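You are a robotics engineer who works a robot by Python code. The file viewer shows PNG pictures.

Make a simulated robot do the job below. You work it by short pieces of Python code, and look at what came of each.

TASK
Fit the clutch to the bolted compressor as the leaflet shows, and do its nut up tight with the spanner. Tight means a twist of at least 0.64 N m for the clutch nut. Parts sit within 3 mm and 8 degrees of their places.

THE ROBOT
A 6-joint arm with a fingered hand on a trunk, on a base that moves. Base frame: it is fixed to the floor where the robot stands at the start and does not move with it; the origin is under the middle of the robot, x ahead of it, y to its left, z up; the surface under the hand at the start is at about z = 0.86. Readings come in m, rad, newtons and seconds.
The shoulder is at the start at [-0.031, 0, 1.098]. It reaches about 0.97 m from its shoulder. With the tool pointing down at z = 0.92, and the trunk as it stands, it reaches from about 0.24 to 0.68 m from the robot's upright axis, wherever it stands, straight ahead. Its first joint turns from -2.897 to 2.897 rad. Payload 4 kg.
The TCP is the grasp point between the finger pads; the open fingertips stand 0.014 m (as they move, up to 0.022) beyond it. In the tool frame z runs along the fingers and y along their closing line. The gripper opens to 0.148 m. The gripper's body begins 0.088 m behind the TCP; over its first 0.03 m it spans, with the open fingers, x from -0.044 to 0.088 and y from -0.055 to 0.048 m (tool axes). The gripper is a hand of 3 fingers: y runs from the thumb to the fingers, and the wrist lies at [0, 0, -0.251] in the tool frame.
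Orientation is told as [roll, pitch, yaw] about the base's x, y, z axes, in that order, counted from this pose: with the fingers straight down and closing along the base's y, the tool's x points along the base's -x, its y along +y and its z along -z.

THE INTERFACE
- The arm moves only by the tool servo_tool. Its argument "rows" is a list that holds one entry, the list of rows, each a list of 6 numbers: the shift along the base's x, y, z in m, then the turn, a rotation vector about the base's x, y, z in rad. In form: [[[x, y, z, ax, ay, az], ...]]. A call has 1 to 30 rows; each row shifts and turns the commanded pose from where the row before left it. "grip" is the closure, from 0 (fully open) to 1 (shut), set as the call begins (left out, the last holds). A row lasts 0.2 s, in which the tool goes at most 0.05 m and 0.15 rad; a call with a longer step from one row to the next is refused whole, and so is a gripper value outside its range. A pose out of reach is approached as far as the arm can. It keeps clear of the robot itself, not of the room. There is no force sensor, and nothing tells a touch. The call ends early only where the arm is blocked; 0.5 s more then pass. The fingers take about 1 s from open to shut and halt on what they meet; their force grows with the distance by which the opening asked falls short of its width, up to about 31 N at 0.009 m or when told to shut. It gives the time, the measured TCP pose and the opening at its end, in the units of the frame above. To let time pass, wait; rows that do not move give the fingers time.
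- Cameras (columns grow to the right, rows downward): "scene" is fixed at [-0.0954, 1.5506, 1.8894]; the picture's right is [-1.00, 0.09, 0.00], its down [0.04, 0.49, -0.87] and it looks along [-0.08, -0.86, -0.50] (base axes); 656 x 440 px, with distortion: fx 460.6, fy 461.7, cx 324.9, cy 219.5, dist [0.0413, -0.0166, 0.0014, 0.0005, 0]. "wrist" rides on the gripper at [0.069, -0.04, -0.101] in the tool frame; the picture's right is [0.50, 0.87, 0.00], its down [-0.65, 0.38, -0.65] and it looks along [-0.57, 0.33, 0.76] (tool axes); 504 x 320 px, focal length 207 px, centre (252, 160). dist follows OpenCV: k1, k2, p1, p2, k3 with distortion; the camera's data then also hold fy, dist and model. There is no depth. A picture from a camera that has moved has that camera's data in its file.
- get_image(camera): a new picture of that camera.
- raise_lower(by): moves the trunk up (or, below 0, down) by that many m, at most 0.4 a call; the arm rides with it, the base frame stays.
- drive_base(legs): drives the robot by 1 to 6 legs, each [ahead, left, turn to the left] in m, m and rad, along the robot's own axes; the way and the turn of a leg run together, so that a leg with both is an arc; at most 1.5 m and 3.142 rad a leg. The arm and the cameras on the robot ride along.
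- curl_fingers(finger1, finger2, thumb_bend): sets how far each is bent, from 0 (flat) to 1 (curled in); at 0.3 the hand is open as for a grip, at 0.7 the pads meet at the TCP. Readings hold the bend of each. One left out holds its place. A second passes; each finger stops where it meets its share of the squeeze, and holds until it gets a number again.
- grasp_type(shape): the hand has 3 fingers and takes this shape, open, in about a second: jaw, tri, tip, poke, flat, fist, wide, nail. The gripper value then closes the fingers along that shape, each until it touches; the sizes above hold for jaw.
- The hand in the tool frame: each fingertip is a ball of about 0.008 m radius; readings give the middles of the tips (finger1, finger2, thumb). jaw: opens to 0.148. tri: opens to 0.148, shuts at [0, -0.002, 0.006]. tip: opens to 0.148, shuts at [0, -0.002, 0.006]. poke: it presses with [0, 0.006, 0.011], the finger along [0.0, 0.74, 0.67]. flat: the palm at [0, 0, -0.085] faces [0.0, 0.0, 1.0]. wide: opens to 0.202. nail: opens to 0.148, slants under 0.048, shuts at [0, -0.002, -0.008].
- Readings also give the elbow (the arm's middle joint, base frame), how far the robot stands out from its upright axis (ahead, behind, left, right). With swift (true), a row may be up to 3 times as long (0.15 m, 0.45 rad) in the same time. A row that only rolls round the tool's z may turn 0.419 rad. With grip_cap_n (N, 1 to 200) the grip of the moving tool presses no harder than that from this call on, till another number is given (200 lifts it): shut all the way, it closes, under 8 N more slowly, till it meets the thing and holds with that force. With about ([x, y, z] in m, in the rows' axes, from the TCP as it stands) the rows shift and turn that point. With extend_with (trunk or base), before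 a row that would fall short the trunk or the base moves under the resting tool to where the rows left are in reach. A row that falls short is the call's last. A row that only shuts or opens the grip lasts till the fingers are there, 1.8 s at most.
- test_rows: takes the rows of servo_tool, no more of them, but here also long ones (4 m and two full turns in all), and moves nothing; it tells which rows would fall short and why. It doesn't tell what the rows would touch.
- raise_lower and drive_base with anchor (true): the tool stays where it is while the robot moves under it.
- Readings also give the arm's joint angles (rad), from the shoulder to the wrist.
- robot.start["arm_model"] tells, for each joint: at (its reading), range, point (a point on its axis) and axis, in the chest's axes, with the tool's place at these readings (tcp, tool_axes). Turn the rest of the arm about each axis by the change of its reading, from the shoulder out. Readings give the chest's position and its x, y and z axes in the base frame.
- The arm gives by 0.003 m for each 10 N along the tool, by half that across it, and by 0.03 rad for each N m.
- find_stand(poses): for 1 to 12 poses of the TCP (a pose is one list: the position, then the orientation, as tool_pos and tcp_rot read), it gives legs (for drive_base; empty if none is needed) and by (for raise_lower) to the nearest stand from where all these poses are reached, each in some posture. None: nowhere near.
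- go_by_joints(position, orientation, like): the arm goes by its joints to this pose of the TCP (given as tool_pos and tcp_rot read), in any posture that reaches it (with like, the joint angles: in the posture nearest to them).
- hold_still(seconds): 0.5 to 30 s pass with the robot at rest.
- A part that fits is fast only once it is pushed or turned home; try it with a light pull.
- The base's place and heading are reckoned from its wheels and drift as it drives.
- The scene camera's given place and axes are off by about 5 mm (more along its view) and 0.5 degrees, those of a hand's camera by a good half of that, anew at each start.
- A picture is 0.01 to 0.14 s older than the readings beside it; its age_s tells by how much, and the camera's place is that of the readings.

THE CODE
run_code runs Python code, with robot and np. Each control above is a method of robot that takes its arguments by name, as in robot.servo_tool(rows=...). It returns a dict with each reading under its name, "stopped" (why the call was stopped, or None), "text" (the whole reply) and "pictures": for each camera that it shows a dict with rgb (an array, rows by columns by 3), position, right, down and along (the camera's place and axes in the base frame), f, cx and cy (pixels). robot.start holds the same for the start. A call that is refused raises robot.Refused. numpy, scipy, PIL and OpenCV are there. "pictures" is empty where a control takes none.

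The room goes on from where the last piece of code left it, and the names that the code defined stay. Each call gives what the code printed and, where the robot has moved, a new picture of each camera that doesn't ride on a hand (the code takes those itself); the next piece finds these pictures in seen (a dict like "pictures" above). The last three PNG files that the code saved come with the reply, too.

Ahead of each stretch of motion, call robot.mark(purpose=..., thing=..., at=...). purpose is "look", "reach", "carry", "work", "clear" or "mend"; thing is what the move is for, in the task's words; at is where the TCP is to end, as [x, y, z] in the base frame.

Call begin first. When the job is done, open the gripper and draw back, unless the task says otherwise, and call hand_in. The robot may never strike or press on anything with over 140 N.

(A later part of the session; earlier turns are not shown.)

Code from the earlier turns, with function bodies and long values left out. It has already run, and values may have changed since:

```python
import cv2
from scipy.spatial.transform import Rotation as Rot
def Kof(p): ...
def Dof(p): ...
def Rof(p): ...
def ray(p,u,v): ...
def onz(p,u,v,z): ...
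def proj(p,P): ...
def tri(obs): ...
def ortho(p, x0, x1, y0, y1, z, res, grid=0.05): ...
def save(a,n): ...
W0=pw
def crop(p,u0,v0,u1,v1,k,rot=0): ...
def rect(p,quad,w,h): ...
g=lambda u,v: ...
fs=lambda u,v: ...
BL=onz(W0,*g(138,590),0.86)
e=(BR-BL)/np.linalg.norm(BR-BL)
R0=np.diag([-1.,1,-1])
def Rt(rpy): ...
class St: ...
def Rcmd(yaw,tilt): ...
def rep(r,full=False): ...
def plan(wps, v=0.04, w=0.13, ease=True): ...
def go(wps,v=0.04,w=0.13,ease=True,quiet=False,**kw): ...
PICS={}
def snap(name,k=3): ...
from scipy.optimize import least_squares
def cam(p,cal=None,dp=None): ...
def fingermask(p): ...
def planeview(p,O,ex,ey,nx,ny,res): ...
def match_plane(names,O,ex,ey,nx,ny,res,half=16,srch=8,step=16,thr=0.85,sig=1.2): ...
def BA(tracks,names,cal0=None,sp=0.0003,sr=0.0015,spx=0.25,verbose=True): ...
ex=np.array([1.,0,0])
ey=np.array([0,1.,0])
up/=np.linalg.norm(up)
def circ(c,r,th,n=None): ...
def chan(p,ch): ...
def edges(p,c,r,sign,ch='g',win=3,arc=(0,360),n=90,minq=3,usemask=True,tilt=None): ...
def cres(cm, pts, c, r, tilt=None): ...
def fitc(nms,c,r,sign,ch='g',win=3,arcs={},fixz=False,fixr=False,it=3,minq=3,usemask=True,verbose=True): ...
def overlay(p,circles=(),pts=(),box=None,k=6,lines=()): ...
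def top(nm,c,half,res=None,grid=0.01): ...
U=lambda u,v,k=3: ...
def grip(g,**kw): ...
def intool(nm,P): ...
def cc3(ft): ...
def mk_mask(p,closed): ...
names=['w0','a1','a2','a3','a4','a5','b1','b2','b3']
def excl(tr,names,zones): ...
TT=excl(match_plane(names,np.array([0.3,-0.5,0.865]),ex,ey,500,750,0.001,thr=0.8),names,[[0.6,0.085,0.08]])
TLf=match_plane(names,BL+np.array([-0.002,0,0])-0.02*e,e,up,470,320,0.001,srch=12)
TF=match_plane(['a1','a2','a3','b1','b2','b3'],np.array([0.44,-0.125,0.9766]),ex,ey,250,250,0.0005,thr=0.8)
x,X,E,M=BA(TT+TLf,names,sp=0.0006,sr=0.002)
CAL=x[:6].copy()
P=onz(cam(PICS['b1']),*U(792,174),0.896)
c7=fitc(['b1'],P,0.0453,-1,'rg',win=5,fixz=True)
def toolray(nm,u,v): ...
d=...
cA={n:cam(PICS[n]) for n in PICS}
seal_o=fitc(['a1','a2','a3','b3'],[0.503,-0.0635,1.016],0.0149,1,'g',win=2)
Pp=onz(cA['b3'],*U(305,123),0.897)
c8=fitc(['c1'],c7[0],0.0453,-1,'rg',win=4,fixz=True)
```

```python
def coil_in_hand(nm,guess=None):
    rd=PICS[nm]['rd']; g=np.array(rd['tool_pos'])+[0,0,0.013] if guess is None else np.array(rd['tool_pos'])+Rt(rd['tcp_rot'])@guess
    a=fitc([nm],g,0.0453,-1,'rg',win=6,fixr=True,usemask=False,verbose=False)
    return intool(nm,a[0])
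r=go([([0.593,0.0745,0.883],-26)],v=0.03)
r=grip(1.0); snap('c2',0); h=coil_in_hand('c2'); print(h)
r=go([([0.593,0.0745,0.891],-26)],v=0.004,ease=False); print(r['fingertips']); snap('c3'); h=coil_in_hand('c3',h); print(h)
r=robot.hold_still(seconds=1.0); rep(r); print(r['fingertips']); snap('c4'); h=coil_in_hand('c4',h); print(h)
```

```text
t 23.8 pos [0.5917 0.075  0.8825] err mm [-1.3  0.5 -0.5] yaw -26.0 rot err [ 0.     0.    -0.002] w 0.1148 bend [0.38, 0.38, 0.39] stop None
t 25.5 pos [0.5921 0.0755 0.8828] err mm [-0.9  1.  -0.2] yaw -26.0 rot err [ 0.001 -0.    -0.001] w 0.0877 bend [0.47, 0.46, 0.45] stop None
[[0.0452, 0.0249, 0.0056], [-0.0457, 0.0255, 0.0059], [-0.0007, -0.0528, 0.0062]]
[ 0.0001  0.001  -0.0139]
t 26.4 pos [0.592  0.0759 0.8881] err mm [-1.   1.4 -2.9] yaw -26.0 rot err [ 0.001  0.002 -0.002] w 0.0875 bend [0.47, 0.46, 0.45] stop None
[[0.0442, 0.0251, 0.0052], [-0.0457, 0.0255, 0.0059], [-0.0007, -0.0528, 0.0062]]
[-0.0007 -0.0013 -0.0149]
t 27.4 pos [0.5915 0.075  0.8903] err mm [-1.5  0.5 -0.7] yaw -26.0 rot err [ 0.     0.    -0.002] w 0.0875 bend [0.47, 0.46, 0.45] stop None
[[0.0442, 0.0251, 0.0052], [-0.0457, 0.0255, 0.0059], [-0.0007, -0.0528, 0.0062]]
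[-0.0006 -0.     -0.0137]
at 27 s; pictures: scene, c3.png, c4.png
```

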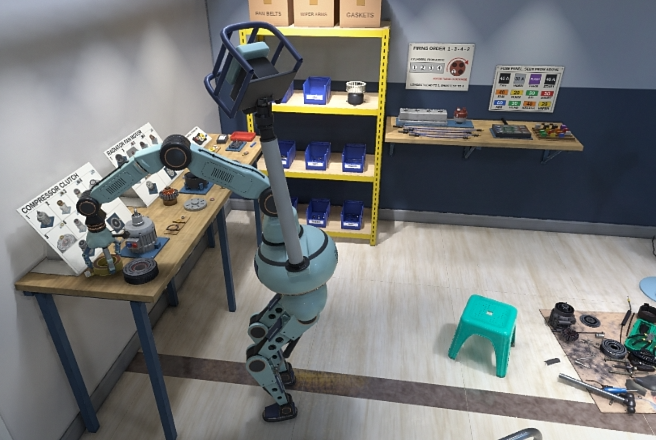

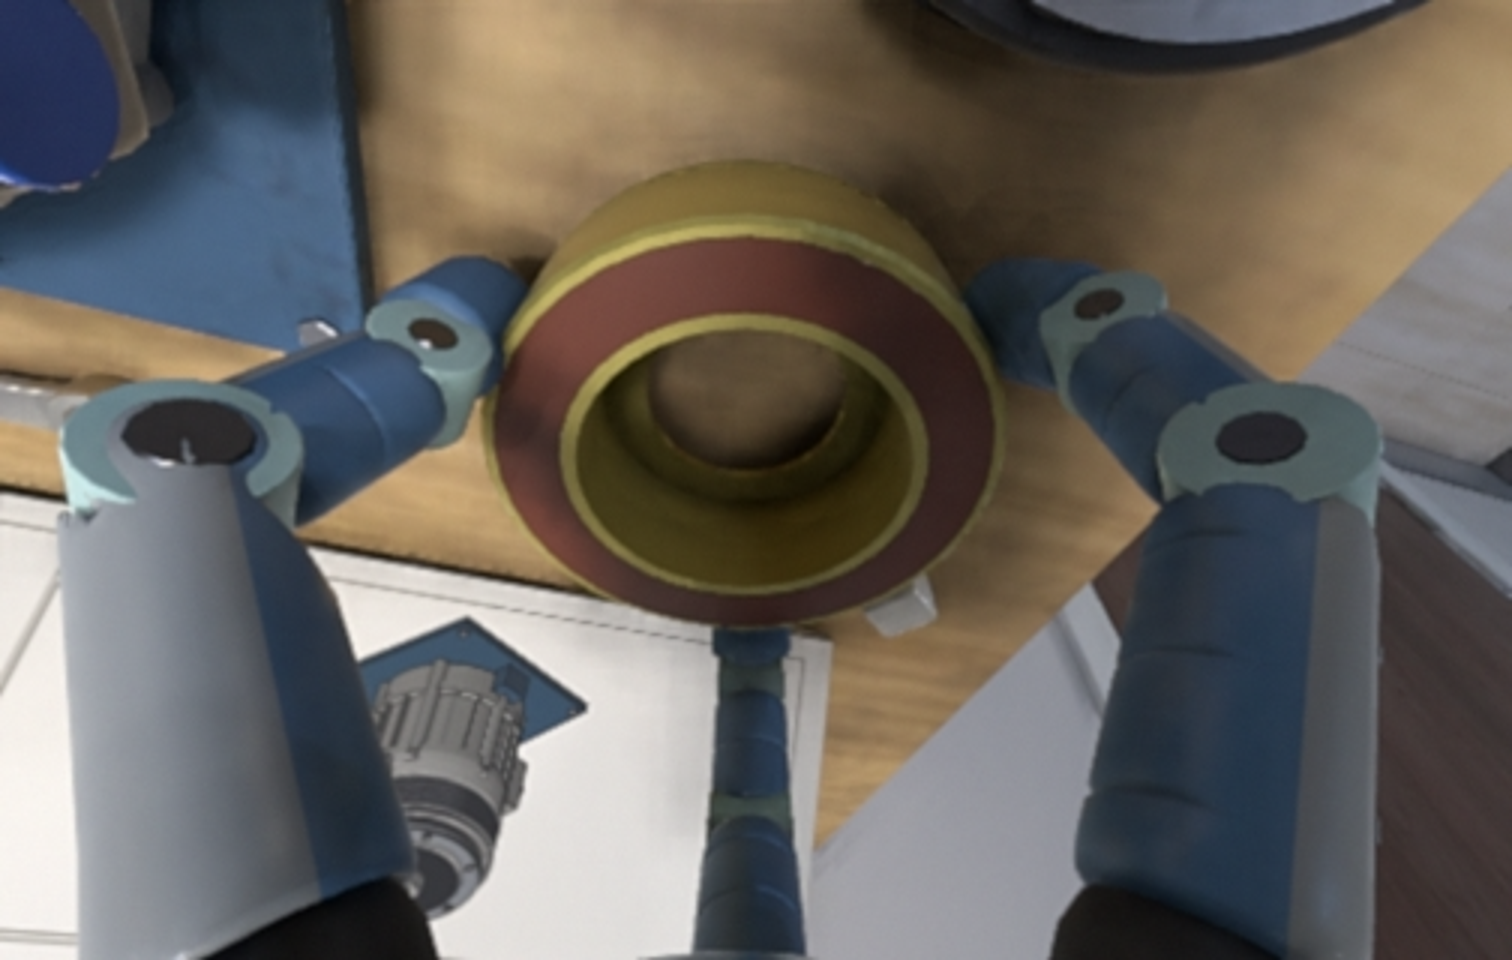

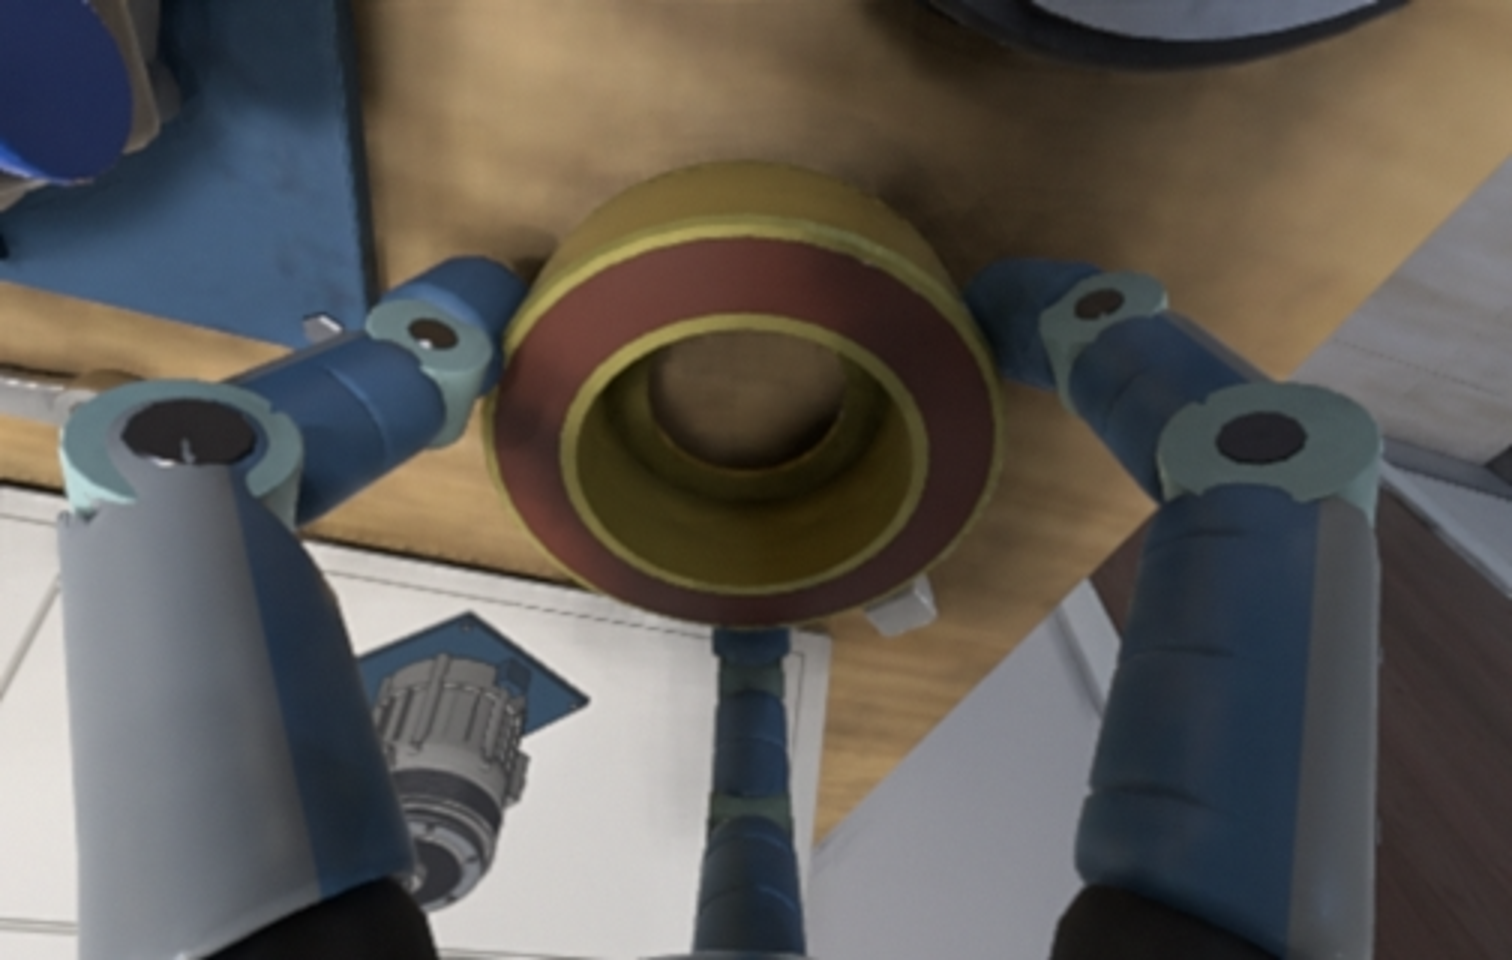

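```python
# nominal camera in the tool frame (exact symmetric form)
Rw=Rt(robot.start['tcp_rot']); pc=Rw.T@(W0['position']-robot.start['tool_pos']); Rc=Rof(W0)@Rw; print(pc,Rc)
for n in ['a1','a2','a3','b2','b3','c4']:
    rd=PICS[n]['rd'];Rw=Rt(rd['tcp_rot']);print(n,Rw.T@(PICS[n]['position']-rd['tool_pos']),(Rof(PICS[n])@Rw)[2])
def handpic(nm):
    # the picture placed in a 'hand frame': tool frame turned so that z is up (= base axes at yaw 0), origin TCP
    p=PICS[nm]; q=dict(p); q['position']=R0@pc; q['right'],q['down'],q['along']=(Rc@R0); q['dp']=np.zeros(6); q['rd']={'tool_pos':[0,0,0],'tcp_rot':[0,0,0]}
    PICS['H'+nm]=q; return 'H'+nm
def coil_h(nm,g=[0,0,0.013]):
    n=handpic(nm); a=fitc([n],g,0.0453,-1,'rg',win=6,fixr=True,usemask=False,verbose=False)
    b=fitc([n],a[0]-[0,0,0.027],0.022,1,'g',win=3,fixr=True,usemask=False,verbose=False,arcs={n:(-50,110)},minq=1)
    return np.round(a[0]*1000,2)
for n in ['a5','a6','c2','c3','c4']: print(n,coil_h(n))
robot.mark(purpose='carry',thing='clutch coil',at=[0.5029,-0.0643,0.996])
r=go([([0.593,0.0745,0.90],-26),([0.593,0.0745,0.925],-38)],v=0.01,w=0.06); snap('c5'); print(coil_h('c5'),r['fingertips'])
```

```text
[ 0.0666 -0.0387 -0.1023] [[ 0.4987  0.8667 -0.002 ]
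 [-0.6561  0.3761 -0.6544]
 [-0.5663  0.3276  0.7561]]
a1 [ 0.0674 -0.0387 -0.1012] [-0.5652  0.3271  0.7574]
a2 [ 0.068  -0.0399 -0.1019] [-0.566   0.3284  0.7562]
a3 [ 0.0684 -0.0371 -0.1026] [-0.5662  0.3276  0.7564]
b2 [ 0.0689 -0.0407 -0.1011] [-0.5632  0.3313  0.757 ]
b3 [ 0.0698 -0.0382 -0.1018] [-0.5659  0.3256  0.7575]
c4 [ 0.0674 -0.0384 -0.1012] [-0.5676  0.3253  0.7564]
a5 [0.66 0.53 9.95]
a6 [ 0.65  0.26 10.46]
c2 [ 1.22 -0.27 14.73]
c3 [ 1.23 -0.09 14.74]
c4 [ 1.23 -0.14 14.72]
t 28.9 pos [0.5919 0.0752 0.924 ] err mm [-1.1  0.7 -1. ] yaw -38.0 rot err [ 0.     0.004 -0.005] w 0.0874 bend [0.47, 0.46, 0.46] stop None
[ 1.22  0.06 14.96] [[0.0435, 0.0257, 0.006], [-0.0457, 0.0255, 0.0059], [-0.0007, -0.0528, 0.0062]]
at 29 s; pictures: scene, c5.png
```

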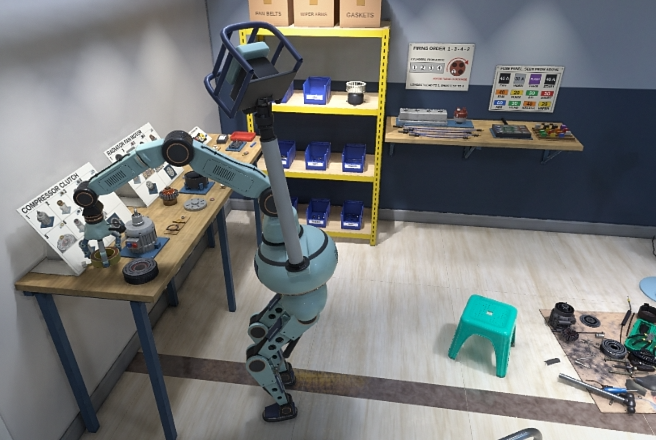

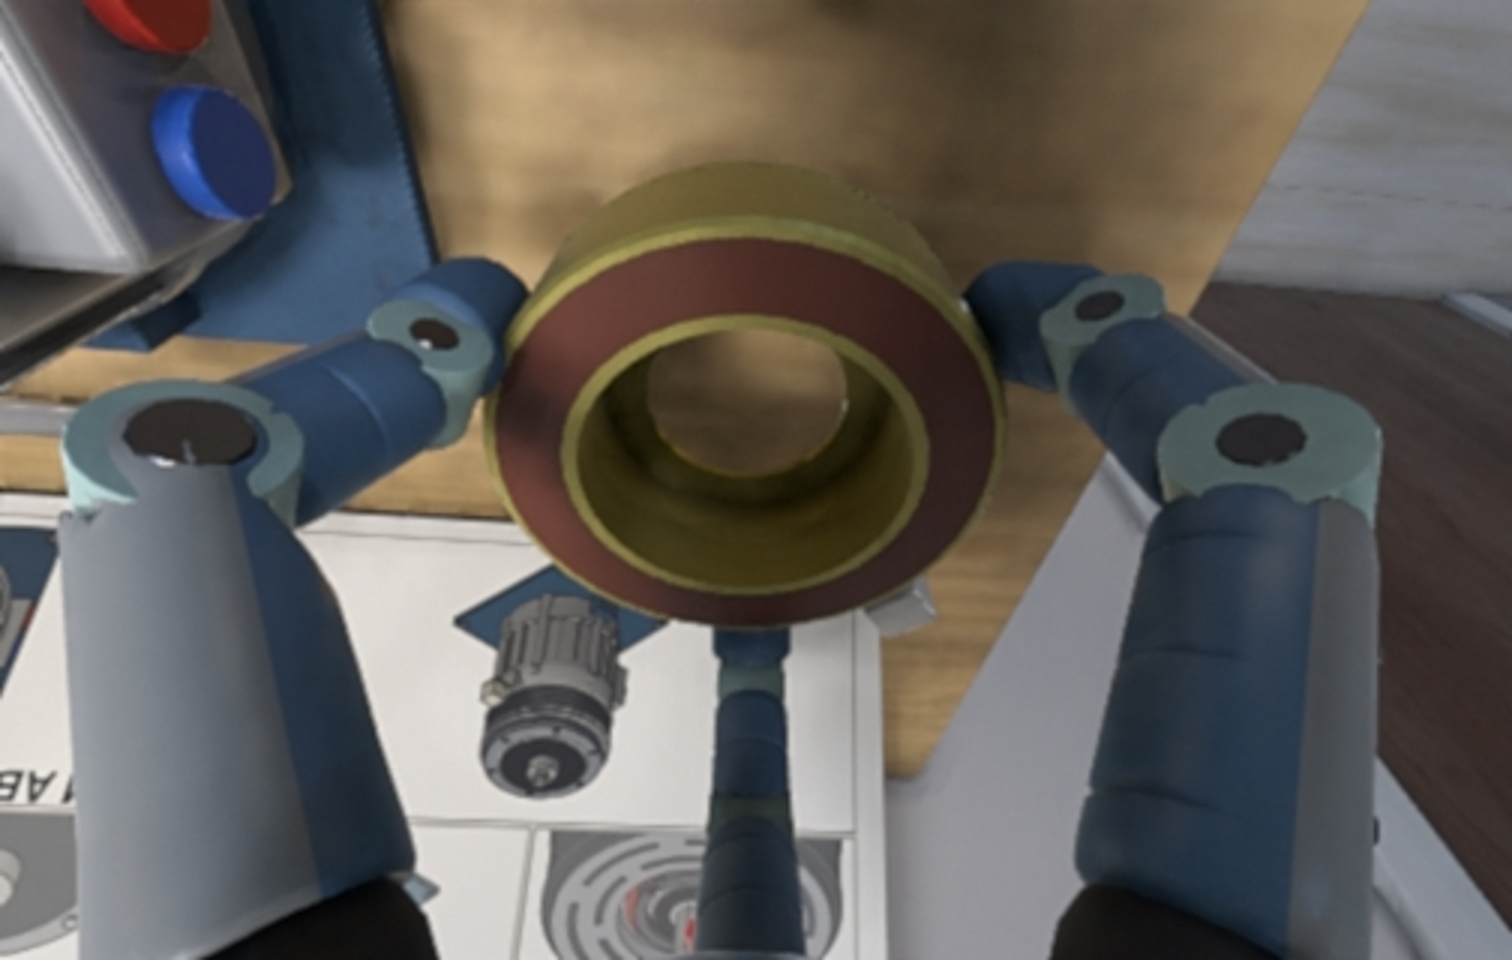

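```python
D=[]
for n,p in PICS.items():
    if n[0]=='H': continue
    rd=p['rd'];Rw=Rt(rd['tcp_rot']);D.append(np.r_[Rw.T@(p['position']-rd['tool_pos']),(Rof(p)@Rw).ravel()])
D=np.array(D);print(D.mean(0),D.std(0))
r=go([([0.593,0.0745,0.98],-50)],v=0.014,w=0.08); snap('c6',0); h=coil_h('c6');print(h,r['fingertips'])
if r['width']>0.085 and h[2]>13.5:
    r=go([([0.585,0.06,1.075],-85)],v=0.016,w=0.1); snap('c7'); h=coil_h('c7');print(h,r['fingertips'])
```

```text
[ 0.0681 -0.0389 -0.1016  0.4996  0.8663 -0.0001 -0.6551  0.3777 -0.6544 -0.5668  0.327   0.7562] [0.0008 0.0009 0.0007 0.0018 0.001  0.0012 0.0009 0.0011 0.0009 0.0013 0.0017 0.0008]
t 30.3 pos [0.5913 0.0754 0.9778] err mm [-1.7  0.9 -2.2] yaw -50.0 rot err [-0.001  0.001  0.003] w 0.0874 bend [0.47, 0.46, 0.46] stop None
[ 1.24  0.   14.94] [[0.0435, 0.0257, 0.006], [-0.0457, 0.0255, 0.0059], [-0.0007, -0.0528, 0.0062]]
t 32.4 pos [0.5853 0.0601 1.0737] err mm [ 0.3  0.1 -1.3] yaw -85.0 rot err [0.005 0.002 0.005] w 0.0874 bend [0.47, 0.46, 0.46] stop None
[ 1.09  0.1  14.99] [[0.0435, 0.0257, 0.006], [-0.0457, 0.0255, 0.0059], [-0.0007, -0.0528, 0.0062]]
at 32 s; pictures: scene, c7.png
```

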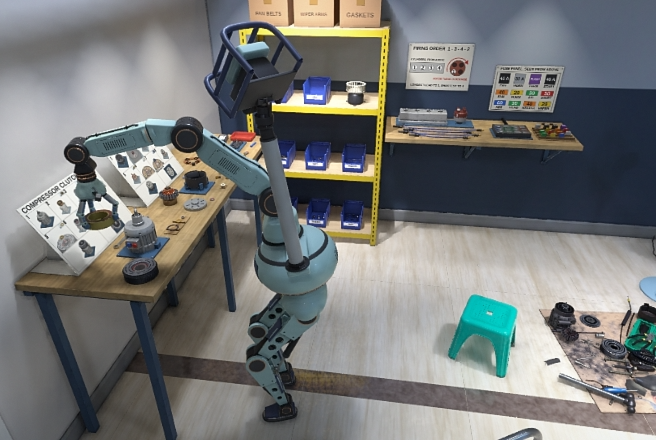

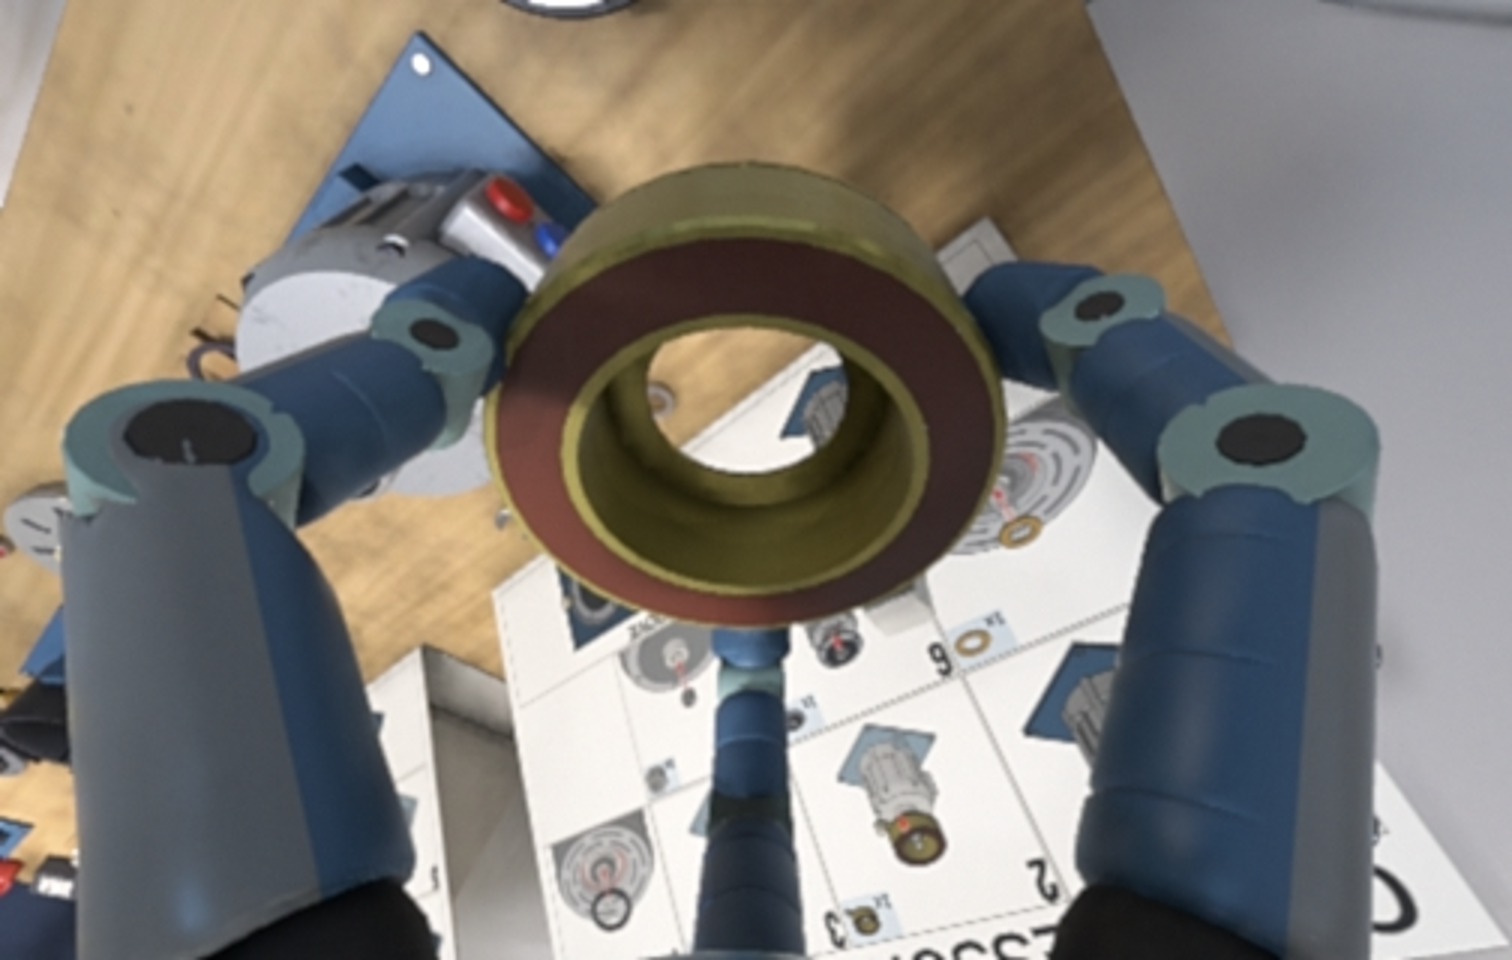

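```python
pc=D.mean(0)[:3]; Rc=D.mean(0)[3:].reshape(3,3)
A=[];b=[]
for n,p in PICS.items():
    if n[0]=='H': continue
    rd=p['rd'];Rw=Rt(rd['tcp_rot']);A.append(np.c_[np.eye(3),Rw.T][:2][:,[0,1,3,4]]);b.append((Rw.T@(p['position']-rd['tool_pos']))[:2])
print(np.linalg.lstsq(np.vstack(A),np.concatenate(b),rcond=None)[0])
h=coil_h('c4')/1000; Pp=onz(cam(PICS['Hc4']),*U(901,615),h[2]-0.012); d=Pp-h; ang=np.degrees(np.arctan2(d[1],d[0])); print(h,ang,np.hypot(*d[:2]))
Pp=onz(cam(PICS['c1']),*U(869,460),0.884);d=Pp-c8[0];print(np.degrees(np.arctan2(d[1],d[0]))+26,np.hypot(*d[:2]))
AX=np.array([0.5029,-0.0643]); yawc=-102.9-ang
r=go([([0.56,0.025,1.085],-115),([0.5029,-0.0643,1.075],yawc)],v=0.016,w=0.11); snap('c8'); print(coil_h('c8'))
```

```text
[ 0.0685 -0.0392  0.0008  0.0002]
[-0.0001 -0.0003  0.014 ] 65.30770148972543 0.07001256773485331
65.13442100447051 0.07093926994672728
t 35.7 pos [ 0.5038 -0.0631  1.0754] err mm [0.9 1.2 0.4] yaw -168.2 rot err [ 0.003  0.001 -0.   ] w 0.0875 bend [0.47, 0.46, 0.46] stop None
[ 0.07  0.12 13.72]
at 36 s; pictures: scene, c8.png
```

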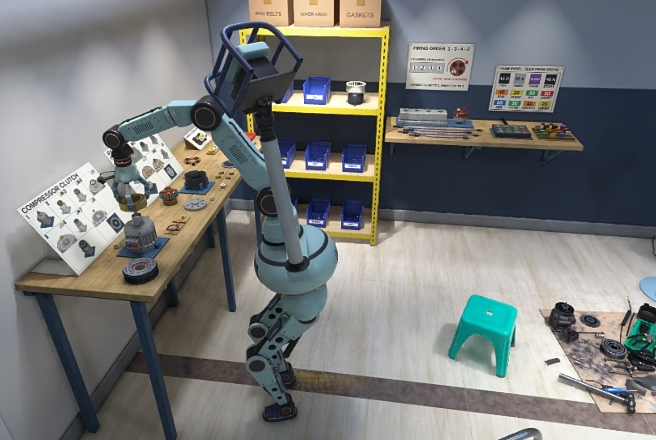

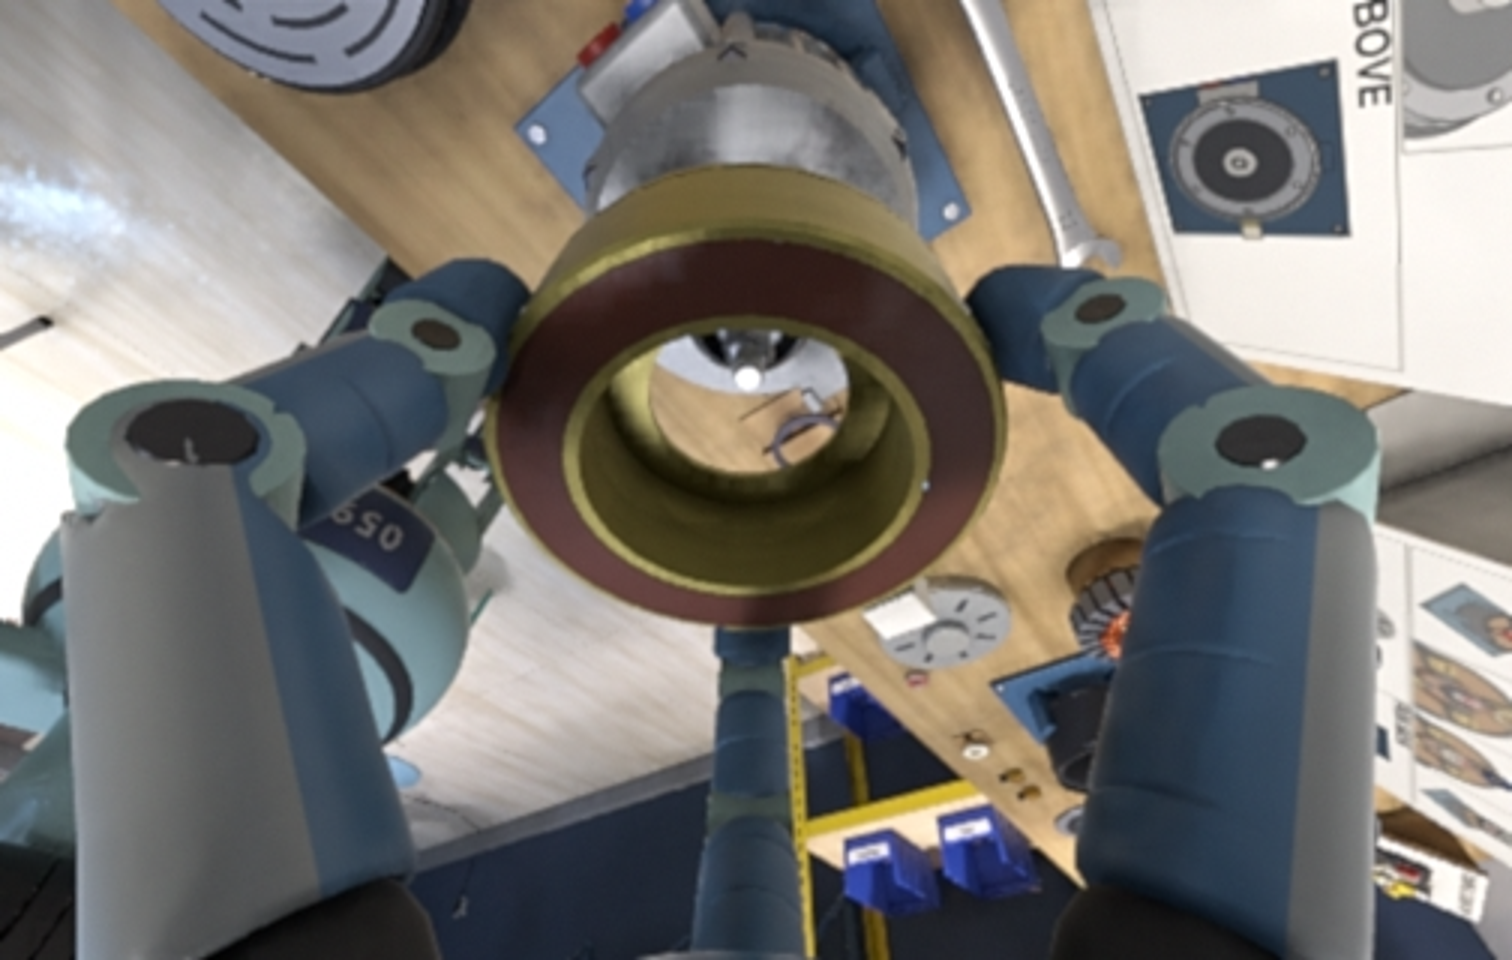

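```python
def fitc_t(nm,specs,c,tilt=(0,0),it=3,verbose=True):
    # several coaxial circles (dz,r,sign,ch,arc) with a common centre and tilt
    c=np.array(c,float);t=np.array(tilt,float);p=PICS[nm];cm=cam(p)
    ctr=lambda c,t,dz:c+Rot.from_rotvec([t[0],t[1],0]).apply([0,0,dz])
    for k in range(it):
        Ed=[edges(p,ctr(c,t,s[0]),s[1],s[2],s[3],3 if k==0 else 1.6,s[4] if len(s)>4 else (0,360),minq=2,usemask=False,tilt=t) for s in specs]
        fun=lambda x:np.concatenate([cres(cm,E_,ctr(x[:3],x[3:],s[0]),s[1],x[3:]) for E_,s in zip(Ed,specs) if len(E_)])
        s_=least_squares(fun,np.r_[c,t],loss='cauchy',f_scale=0.3,x_scale=[.001]*3+[.01]*2);c=s_.x[:3];t=s_.x[3:]
    if verbose: print(nm,'c mm',np.round(c*1000,2),'tilt deg',np.round(np.degrees(t),2),'n',[len(E_) for E_ in Ed],'res',np.round(np.median(np.abs(s_.fun)),2))
    return c,t
for n in ['a6','c2','c4','c7','c8']: fitc_t(handpic(n),[(0,0.0453,-1,'rg'),(0,0.0348,1,'rg')],[0,0,0.014 if n[0]=='c' else 0.01])
r=go([([0.5029,-0.0643,1.012],yawc)],v=0.014); snap('c9')
n=handpic('c9'); fitc_t(n,[(0,0.0453,-1,'rg'),(0,0.0348,1,'rg')],[0,0,0.014])
so=fitc([n],[0,0,0.005],0.0148,1,'g',win=4,fixr=True,usemask=False); si=fitc([n],so[0],0.0104,-1,'g',win=3,fixr=True,usemask=False)
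save(overlay(PICS[n],[so[:2],si[:2]],box=(150,40,350,220),k=6),'o1.png')
```

```text
Ha6 c mm [0.08 0.4  9.32] tilt deg [-0.52  0.49] n [63, 88] res 0.31
Hc2 c mm [-0.09 -0.47 13.75] tilt deg [-0.29  0.04] n [83, 69] res 0.31
Hc4 c mm [-0.07 -0.11 13.57] tilt deg [-0.41 -0.43] n [84, 68] res 0.38
Hc7 c mm [-0.06  0.09 13.7 ] tilt deg [-0.02 -0.31] n [83, 64] res 0.51
Hc8 c mm [ 0.12  0.23 13.41] tilt deg [-0.27 -0.21] n [81, 60] res 0.31
t 37.4 pos [ 0.5033 -0.064   1.0111] err mm [ 0.4  0.3 -0.9] yaw -168.2 rot err [0.003 0.001 0.002] w 0.0874 bend [0.47, 0.46, 0.46] stop None
Hc9 c mm [ 0.07  0.35 13.33] tilt deg [-0.15 -0.29] n [80, 65] res 0.32
c [0.0015 0.0015 0.0069] r 0.0148 {'Hc9': (83, 0.09)}
c [0.0031 0.0024 0.0046] r 0.0104 {'Hc9': (71, 0.09)}
at 37 s; pictures: scene, c9.png, o1.png
```

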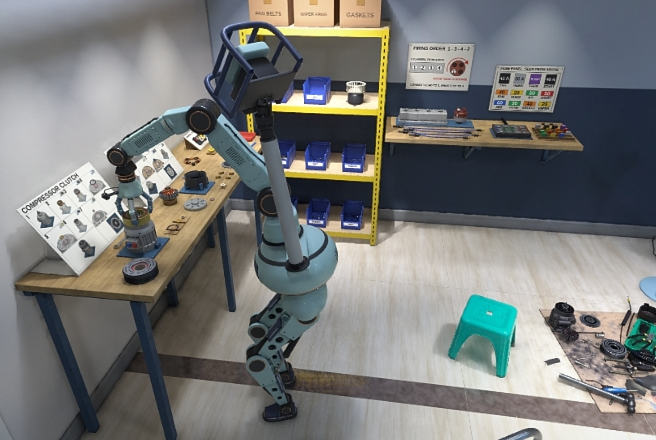

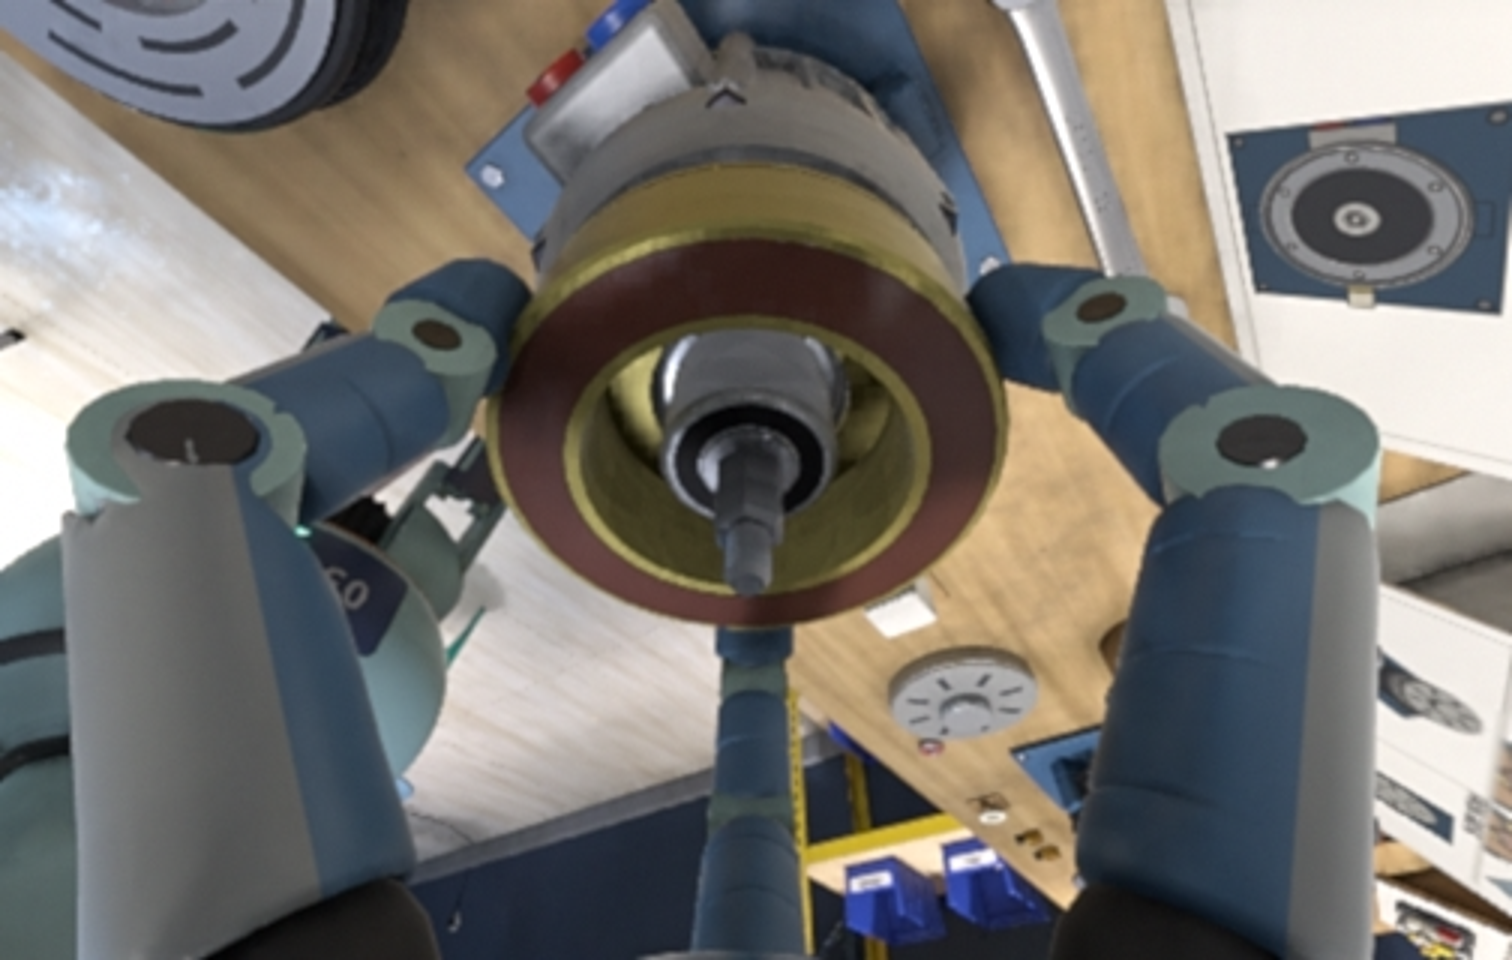

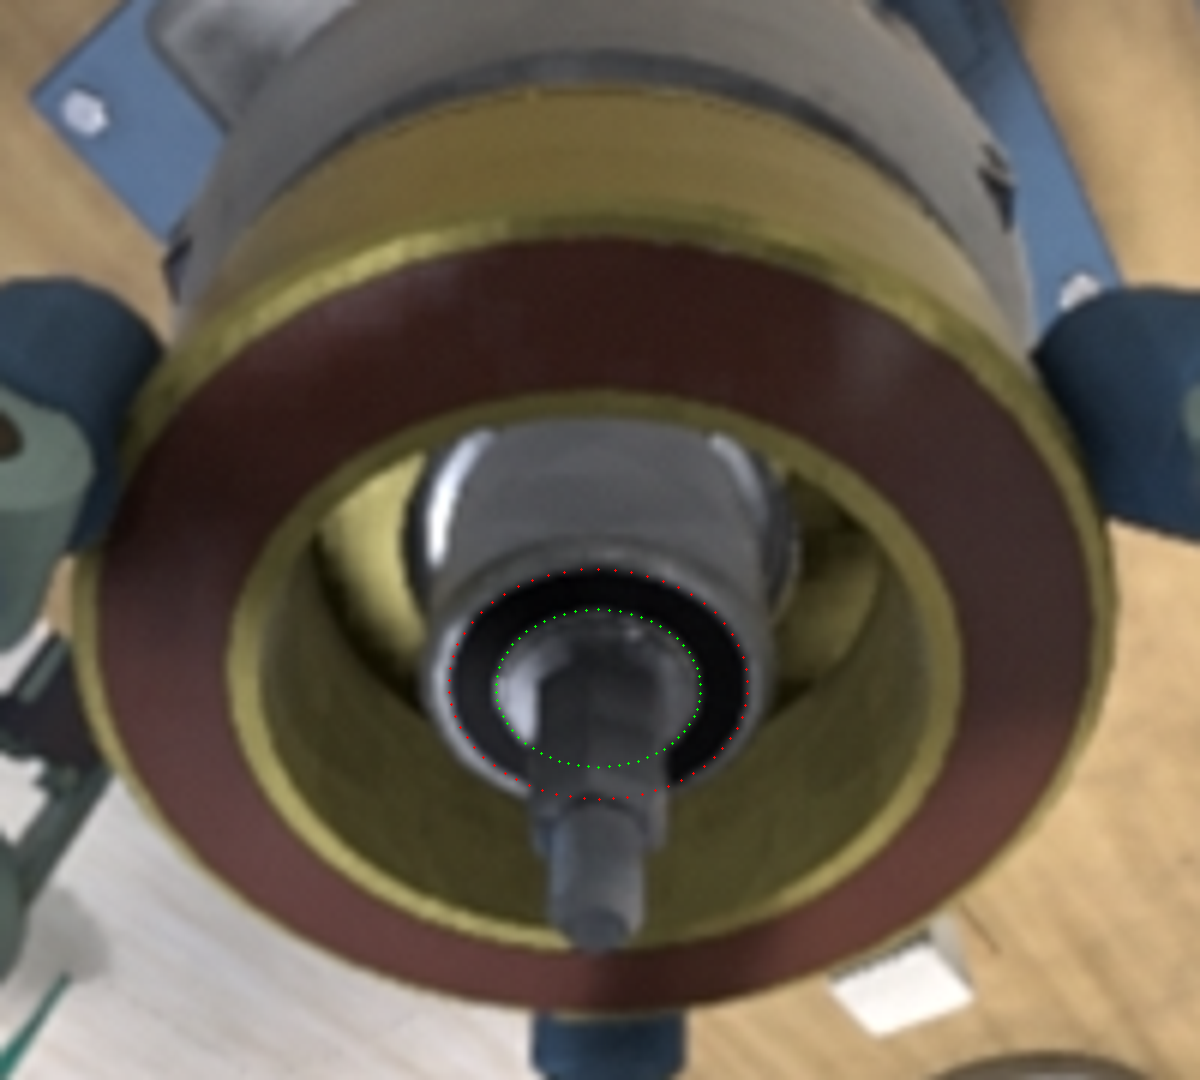

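```python
def handmask(nm):
    m=np.zeros((320,504),np.uint8)
    cv2.fillPoly(m,[np.array([[10,320],[15,130],[120,90],[150,80],[175,75],[250,48],[325,80],[390,88],[468,130],[468,320],[345,320],[375,165],[338,140],[320,218],[272,218],[274,320],[226,320],[232,215],[170,175],[150,155],[105,180],[145,320]])],1); return m>0
for n in ['c2','c3','c4','c5','c6','c7','c8','c9','a6']: PICS[n]['mask']=handmask(n)
def fuse(p):
    # average the picture's pose with the pose from the readings (independent noise)
    if 'raw' in p: return
    p['raw']={k:np.array(p[k]) for k in('position','right','down','along')}
    rd=p['rd'];Rw=Rt(rd['tcp_rot']); pos2=np.array(rd['tool_pos'])+Rw@pc; R2=Rc@Rw.T
    if np.linalg.norm(pos2-p['position'])<0.004:
        p['position']=(p['position']+pos2)/2; Rm=(Rof(p)+R2)/2; U_,_,Vt=np.linalg.svd(Rm); p['right'],p['down'],p['along']=U_@Vt
def BA2(tracks,circs,names,ax0,cal0=None,sp=0.0005,sr=0.0015,spx=0.25,verbose=True,fixcal=False):
    # circs: list of dict(z,r,E={name:pts})
    cal0=CAL.copy() if cal0 is None else cal0
    n=len(names); nt=len(tracks)
    UV=np.zeros((n,nt,2));M=np.zeros((n,nt),bool)
    for j,t in enumerate(tracks):
        for i,nm in enumerate(names):
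            if nm in t: UV[i,j]=t[nm];M[i,j]=True
    keep=M.sum(0)>=2; UV=UV[:,keep];M=M[:,keep];nt=M.shape[1]; o=6+6*n
    rob=lambda e,nr:e*np.sqrt(4*np.log1p((nr/2)**2)/np.maximum(nr**2,1e-12))
    def resid(x,ret=False):
        cs=[cam(PICS[nm],x[:6],x[6+6*i:12+6*i]) for i,nm in enumerate(names)]
        Dd=[]
        for i,c in enumerate(cs):
            d=np.c_[(UV[i]-[252,160])/207,np.ones(nt)]@Rof(c); Dd.append(d/np.linalg.norm(d,axis=1)[:,None])
        w=M.astype(float)
        for it in range(2):
            A=np.zeros((nt,3,3));b=np.zeros((nt,3))
            for i,c in enumerate(cs):
                k=M[i];Mx=(np.eye(3)-Dd[i][k][:,:,None]*Dd[i][k][:,None,:])*w[i][k][:,None,None];A[k]+=Mx;b[k]+=Mx@c['position']
            X=np.linalg.solve(A+1e-12*np.eye(3),b[...,None])[...,0]
            w=np.array([M[i]/np.sum((X-c['position'])**2,1) for i,c in enumerate(cs)])
        E=np.array([proj(c,X)-UV[i] for i,c in enumerate(cs)])
        ce=[];info={}
        for k,cc in enumerate(circs):
            for nm,pts in cc['E'].items():
                if nm in names and len(pts):
                    q=cres(cs[names.index(nm)],pts,np.r_[x[o:o+2],x[o+2+2*k]],x[o+3+2*k]); info[(k,nm)]=round(float(np.median(np.abs(q))),2); q=q/spx; ce.append(rob(q,np.abs(q))*0.5)
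        if ret: return X,E,M,info
        e_=E[M]/spx; e_=rob(e_,np.linalg.norm(e_,axis=1)[:,None])
        pr=np.r_[(x[:6]-cal0)*1e6 if fixcal else np.r_[x[:3]/0.003,x[3:6]/0.006],(x[6:o].reshape(-1,6)/([sp]*3+[sr]*3)).ravel()]
        return np.r_[e_.ravel()*0.6,np.concatenate(ce) if ce else [],pr,(x[o:]-x0[o:])/0.01]
    x0=np.r_[cal0,np.zeros(6*n),ax0,np.array([[c['z'],c['r']] for c in circs]).ravel()]
    s=least_squares(resid,x0,x_scale=0.001,max_nfev=25)
    cov=np.linalg.inv(s.jac.T@s.jac); sd=np.sqrt(np.diag(cov)); X,E,M,info=resid(s.x,True)
    if verbose:
        print('cal',s.x[:6]*1000,'+-',sd[:6]*1000,'med err',np.median(np.linalg.norm(E[M],axis=1)))
        for i,nm in enumerate(names): print(nm,M[i].sum(),np.round(s.x[6+6*i:12+6*i]*1000,2))
        print('axis',s.x[o:o+2],sd[o:o+2]*1000,'circles',s.x[o+2:].reshape(-1,2),info)
    return s.x,X,o
names=['w0','a1','a2','a3','a4','a5','b1','b2','b3','c1','c5','c7','c8','c9']
TT=excl(match_plane(names,np.array([0.3,-0.5,0.8655]),ex,ey,500,750,0.001,thr=0.8),names,[[0.6,0.085,0.08]])
TLf=match_plane(names,BL+np.array([-0.002,0,0])-0.02*e,e,up,470,320,0.001,srch=12)
def EE(nms,z,r,sign,ch,arcs={},win=2.5,um=True): return dict(z=z,r=r,E={n:edges(PICS[n],np.r_[AX,z],r,sign,ch,win,arcs.get(n,(0,360)),usemask=um and n not in arcs) for n in nms})
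CI=[EE(['a1','a2','a3','b3','c9'],1.0172,0.0148,1,'g',{'c9':(-90,170)}),EE(['a1','a2','a3','b3'],1.0172,0.0104,-1,'g'),EE(['a1','a2','a3','b1','b2','b3'],0.9775,0.05,-1,'B')]
for n in names: fuse(PICS[n])
x,X,o=BA2(TT+TLf,CI,names,AX)
print(np.percentile(X[:len(TT),2],[10,25,50]))
```

```text
cal [ 0.9106  0.3745  0.1588 -6.9098  4.9999 -2.755 ] +- [0.2311 1.7454 2.0182 0.6741 1.0034 1.1527] med err 0.0819346499335469
w0 397 [-0.31 -0.17  0.15  1.08  0.09 -0.2 ]
a1 440 [ 0.03 -0.16  0.01 -0.14  0.36  0.03]
a2 255 [-0.12  0.27 -0.13  0.26 -0.37 -0.87]
a3 221 [ 0.14 -0.26 -0.15 -1.35  1.62 -0.73]
a4 68 [-0.38 -0.08  0.11 -0.2   0.29  0.56]
a5 18 [-0.05  0.17 -0.03 -0.32  0.22  0.52]
b1 119 [ 0.5  -0.2   0.25  0.41 -0.53  0.29]
b2 175 [ 0.04 -0.19 -0.43 -0.25 -0.38 -0.6 ]
b3 147 [-0.07  0.11  0.    0.03  0.63  0.24]
c1 57 [-0.    0.02  0.03  0.85 -0.03  0.21]
c5 15 [ 0.66  0.23  0.94 -0.77 -0.84  0.75]
c7 134 [-0.53  0.04  0.19 -1.17  0.87 -0.39]
c8 45 [-0.07 -0.35 -0.79 -0.33  0.52  0.31]
c9 28 [ 0.17  0.55 -0.16 -0.4  -1.3   0.19]
axis [ 0.5022 -0.0644] [0.1834 0.1812] circles [[1.0169 0.0149]
 [1.0167 0.0105]
 [0.9771 0.0501]] {(0, 'a1'): 0.18, (0, 'a2'): 0.11, (0, 'a3'): 0.09, (0, 'b3'): 0.16, (0, 'c9'): 0.1, (1, 'a1'): 0.05, (1, 'a2'): 0.11, (1, 'a3'): 0.12, (1, 'b3'): 0.1, (2, 'a1'): 0.17, (2, 'a2'): 0.19, (2, 'a3'): 0.19, (2, 'b1'): 0.11, (2, 'b2'): 0.08, (2, 'b3'): 0.1}
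[0.8643 0.8648 0.8653]
at 37 s; pictures: none, as the robot has not moved
```

```python
def applyBA(x,names,o):
    global CAL,AX
    CAL=x[:6].copy()
    for i,nm in enumerate(names): PICS[nm]['dp']=x[6+6*i:12+6*i].copy()
    AX=x[o:o+2].copy()
applyBA(x,names,o)
def toolpose(nm):
    # tool pose implied by the (refined) camera pose of a picture
    p=PICS[nm]; c=cam(p,cal=np.zeros(6)); Rw=Rof(c).T@Rc; U_,_,Vt=np.linalg.svd(Rw);Rw=U_@Vt
    return c['position']-Rw@pc,Rw
def hand2base(nm,h):
    T,Rw=toolpose(nm); return T+Rw@R0@np.array(h)
for n in names[1:]:
    T,Rw=toolpose(n); cp,cy,_=PICS[n]['cmd']; print(n,np.round((T-cp)*1000,1),np.round((Rot.from_matrix(Rw@R0)*Rot.from_rotvec([0,0,-cy])).as_rotvec()*1000,1))
c,t=fitc_t(handpic('c9'),[(0,0.0453,-1,'rg'),(0,0.0348,1,'rg')],[0,0,0.014])
print(hand2base('c9',c)[:2]-AX, hand2base('c9',c))
cc=fitc(['a1','a3','a4','a5'],[0.5975,0.076,0.8955],0.0453,-1,'rg',win=3); cc=fitc(['a1','a3','a4','a5'],[0.5975,0.076,0.8955],0.035,1,'rg',win=3)
cc=fitc(['a3','a4','a5'],[0.5975,0.076,0.868],0.022,1,'yb',win=2,minq=1.5,arcs={'a3':(-60,120),'a4':(-100,130),'a5':(-60,90)})
```

```text
a1 [-0.5 -0.5  0.3] [-5.5  1.6 -0. ]
a2 [-0.9 -0.3  0.4] [-6.1 -0.8 -1.7]
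a3 [-0.3  0.1  1.2] [-0.7  0.4  2.4]
a4 [-1.2 -0.2  0.1] [-4.2 -1.7 -5. ]
a5 [-1.2 -0.5  0.2] [-4.  -0.6 -0.3]
b1 [-0.6  1.2 -0.2] [-0.  -1.7 -1.4]
b2 [-1.5  0.1  0.2] [ 4.6 -4.4  1.5]
b3 [0.5 0.9 0.7] [-0.8  2.1 -0.1]
c1 [-0.7  0.2 -1.5] [1.  1.5 0.4]
c5 [-0.6  0.9 -1. ] [-0.8  1.9 -3.2]
c7 [-0.1  1.1 -0.7] [3.5 4.2 3.8]
c8 [ 1.1  0.9 -0.8] [ 2.9  0.7 -0. ]
c9 [ 0.6  1.4 -1.2] [ 2.3 -0.9  3.1]
Hc9 c mm [-0.41 -0.29 13.35] tilt deg [-0.08 -0.28] n [80, 65] res 0.32
[0.0016 0.0018] [ 0.5038 -0.0626  1.0242]
c [0.5962 0.0757 0.8959] r 0.0455 {'a1': (53, 0.1), 'a3': (69, 0.31), 'a4': (87, 0.29), 'a5': (70, 0.31)}
c [0.5977 0.0759 0.8941] r 0.0351 {'a1': (56, 0.1), 'a3': (87, 0.3), 'a4': (90, 0.2), 'a5': (84, 0.25)}
c [0.5979 0.0758 0.8647] r 0.0226 {'a3': (90, 0.3), 'a4': (90, 0.3), 'a5': (90, 0.29)}
at 37 s; pictures: none, as the robot has not moved
```

```python
r=go([([0.5015,-0.0658,1.006],yawc),([0.5015,-0.0658,0.996],yawc)],v=0.004,ease=False); snap('c10',0); fitc_t(handpic('c10'),[(0,0.0453,-1,'rg'),(0,0.0348,1,'rg')],[0,0,0.014])
robot.mark(purpose='work',thing='clutch coil',at=[0.5015,-0.0658,0.991])
r=go([([0.5015,-0.0658,0.990],yawc)],v=0.002,ease=False); snap('c11'); c,t=fitc_t(handpic('c11'),[(0,0.0453,-1,'rg'),(0,0.0348,1,'rg')],[0,0,0.014]); print(hand2base('c11',c))
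save(crop(seen['scene'] if False else robot.get_image(camera='scene')['pictures']['scene'],100,180,180,260,12),'o1.png')
```

```text
t 39.2 pos [ 0.5013 -0.0651  0.9944] err mm [-0.2  0.7 -1.6] yaw -168.2 rot err [ 0.001 -0.001  0.002] w 0.0873 bend [0.47, 0.46, 0.46] stop None
Hc10 c mm [-0.15  0.39 13.22] tilt deg [-0.95  0.29] n [59, 80] res 0.32
t 40.0 pos [ 0.5019 -0.0653  0.9946] err mm [0.4 0.5 4.6] yaw -168.2 rot err [-0.    -0.003  0.003] w 0.087 bend [0.47, 0.46, 0.46] stop None
Hc11 c mm [-0.25  0.47 13.88] tilt deg [-0.83  0.16] n [61, 82] res 0.35
[ 0.5023 -0.0637  1.0093]
at 40 s; pictures: scene, c11.png, o1.png
```

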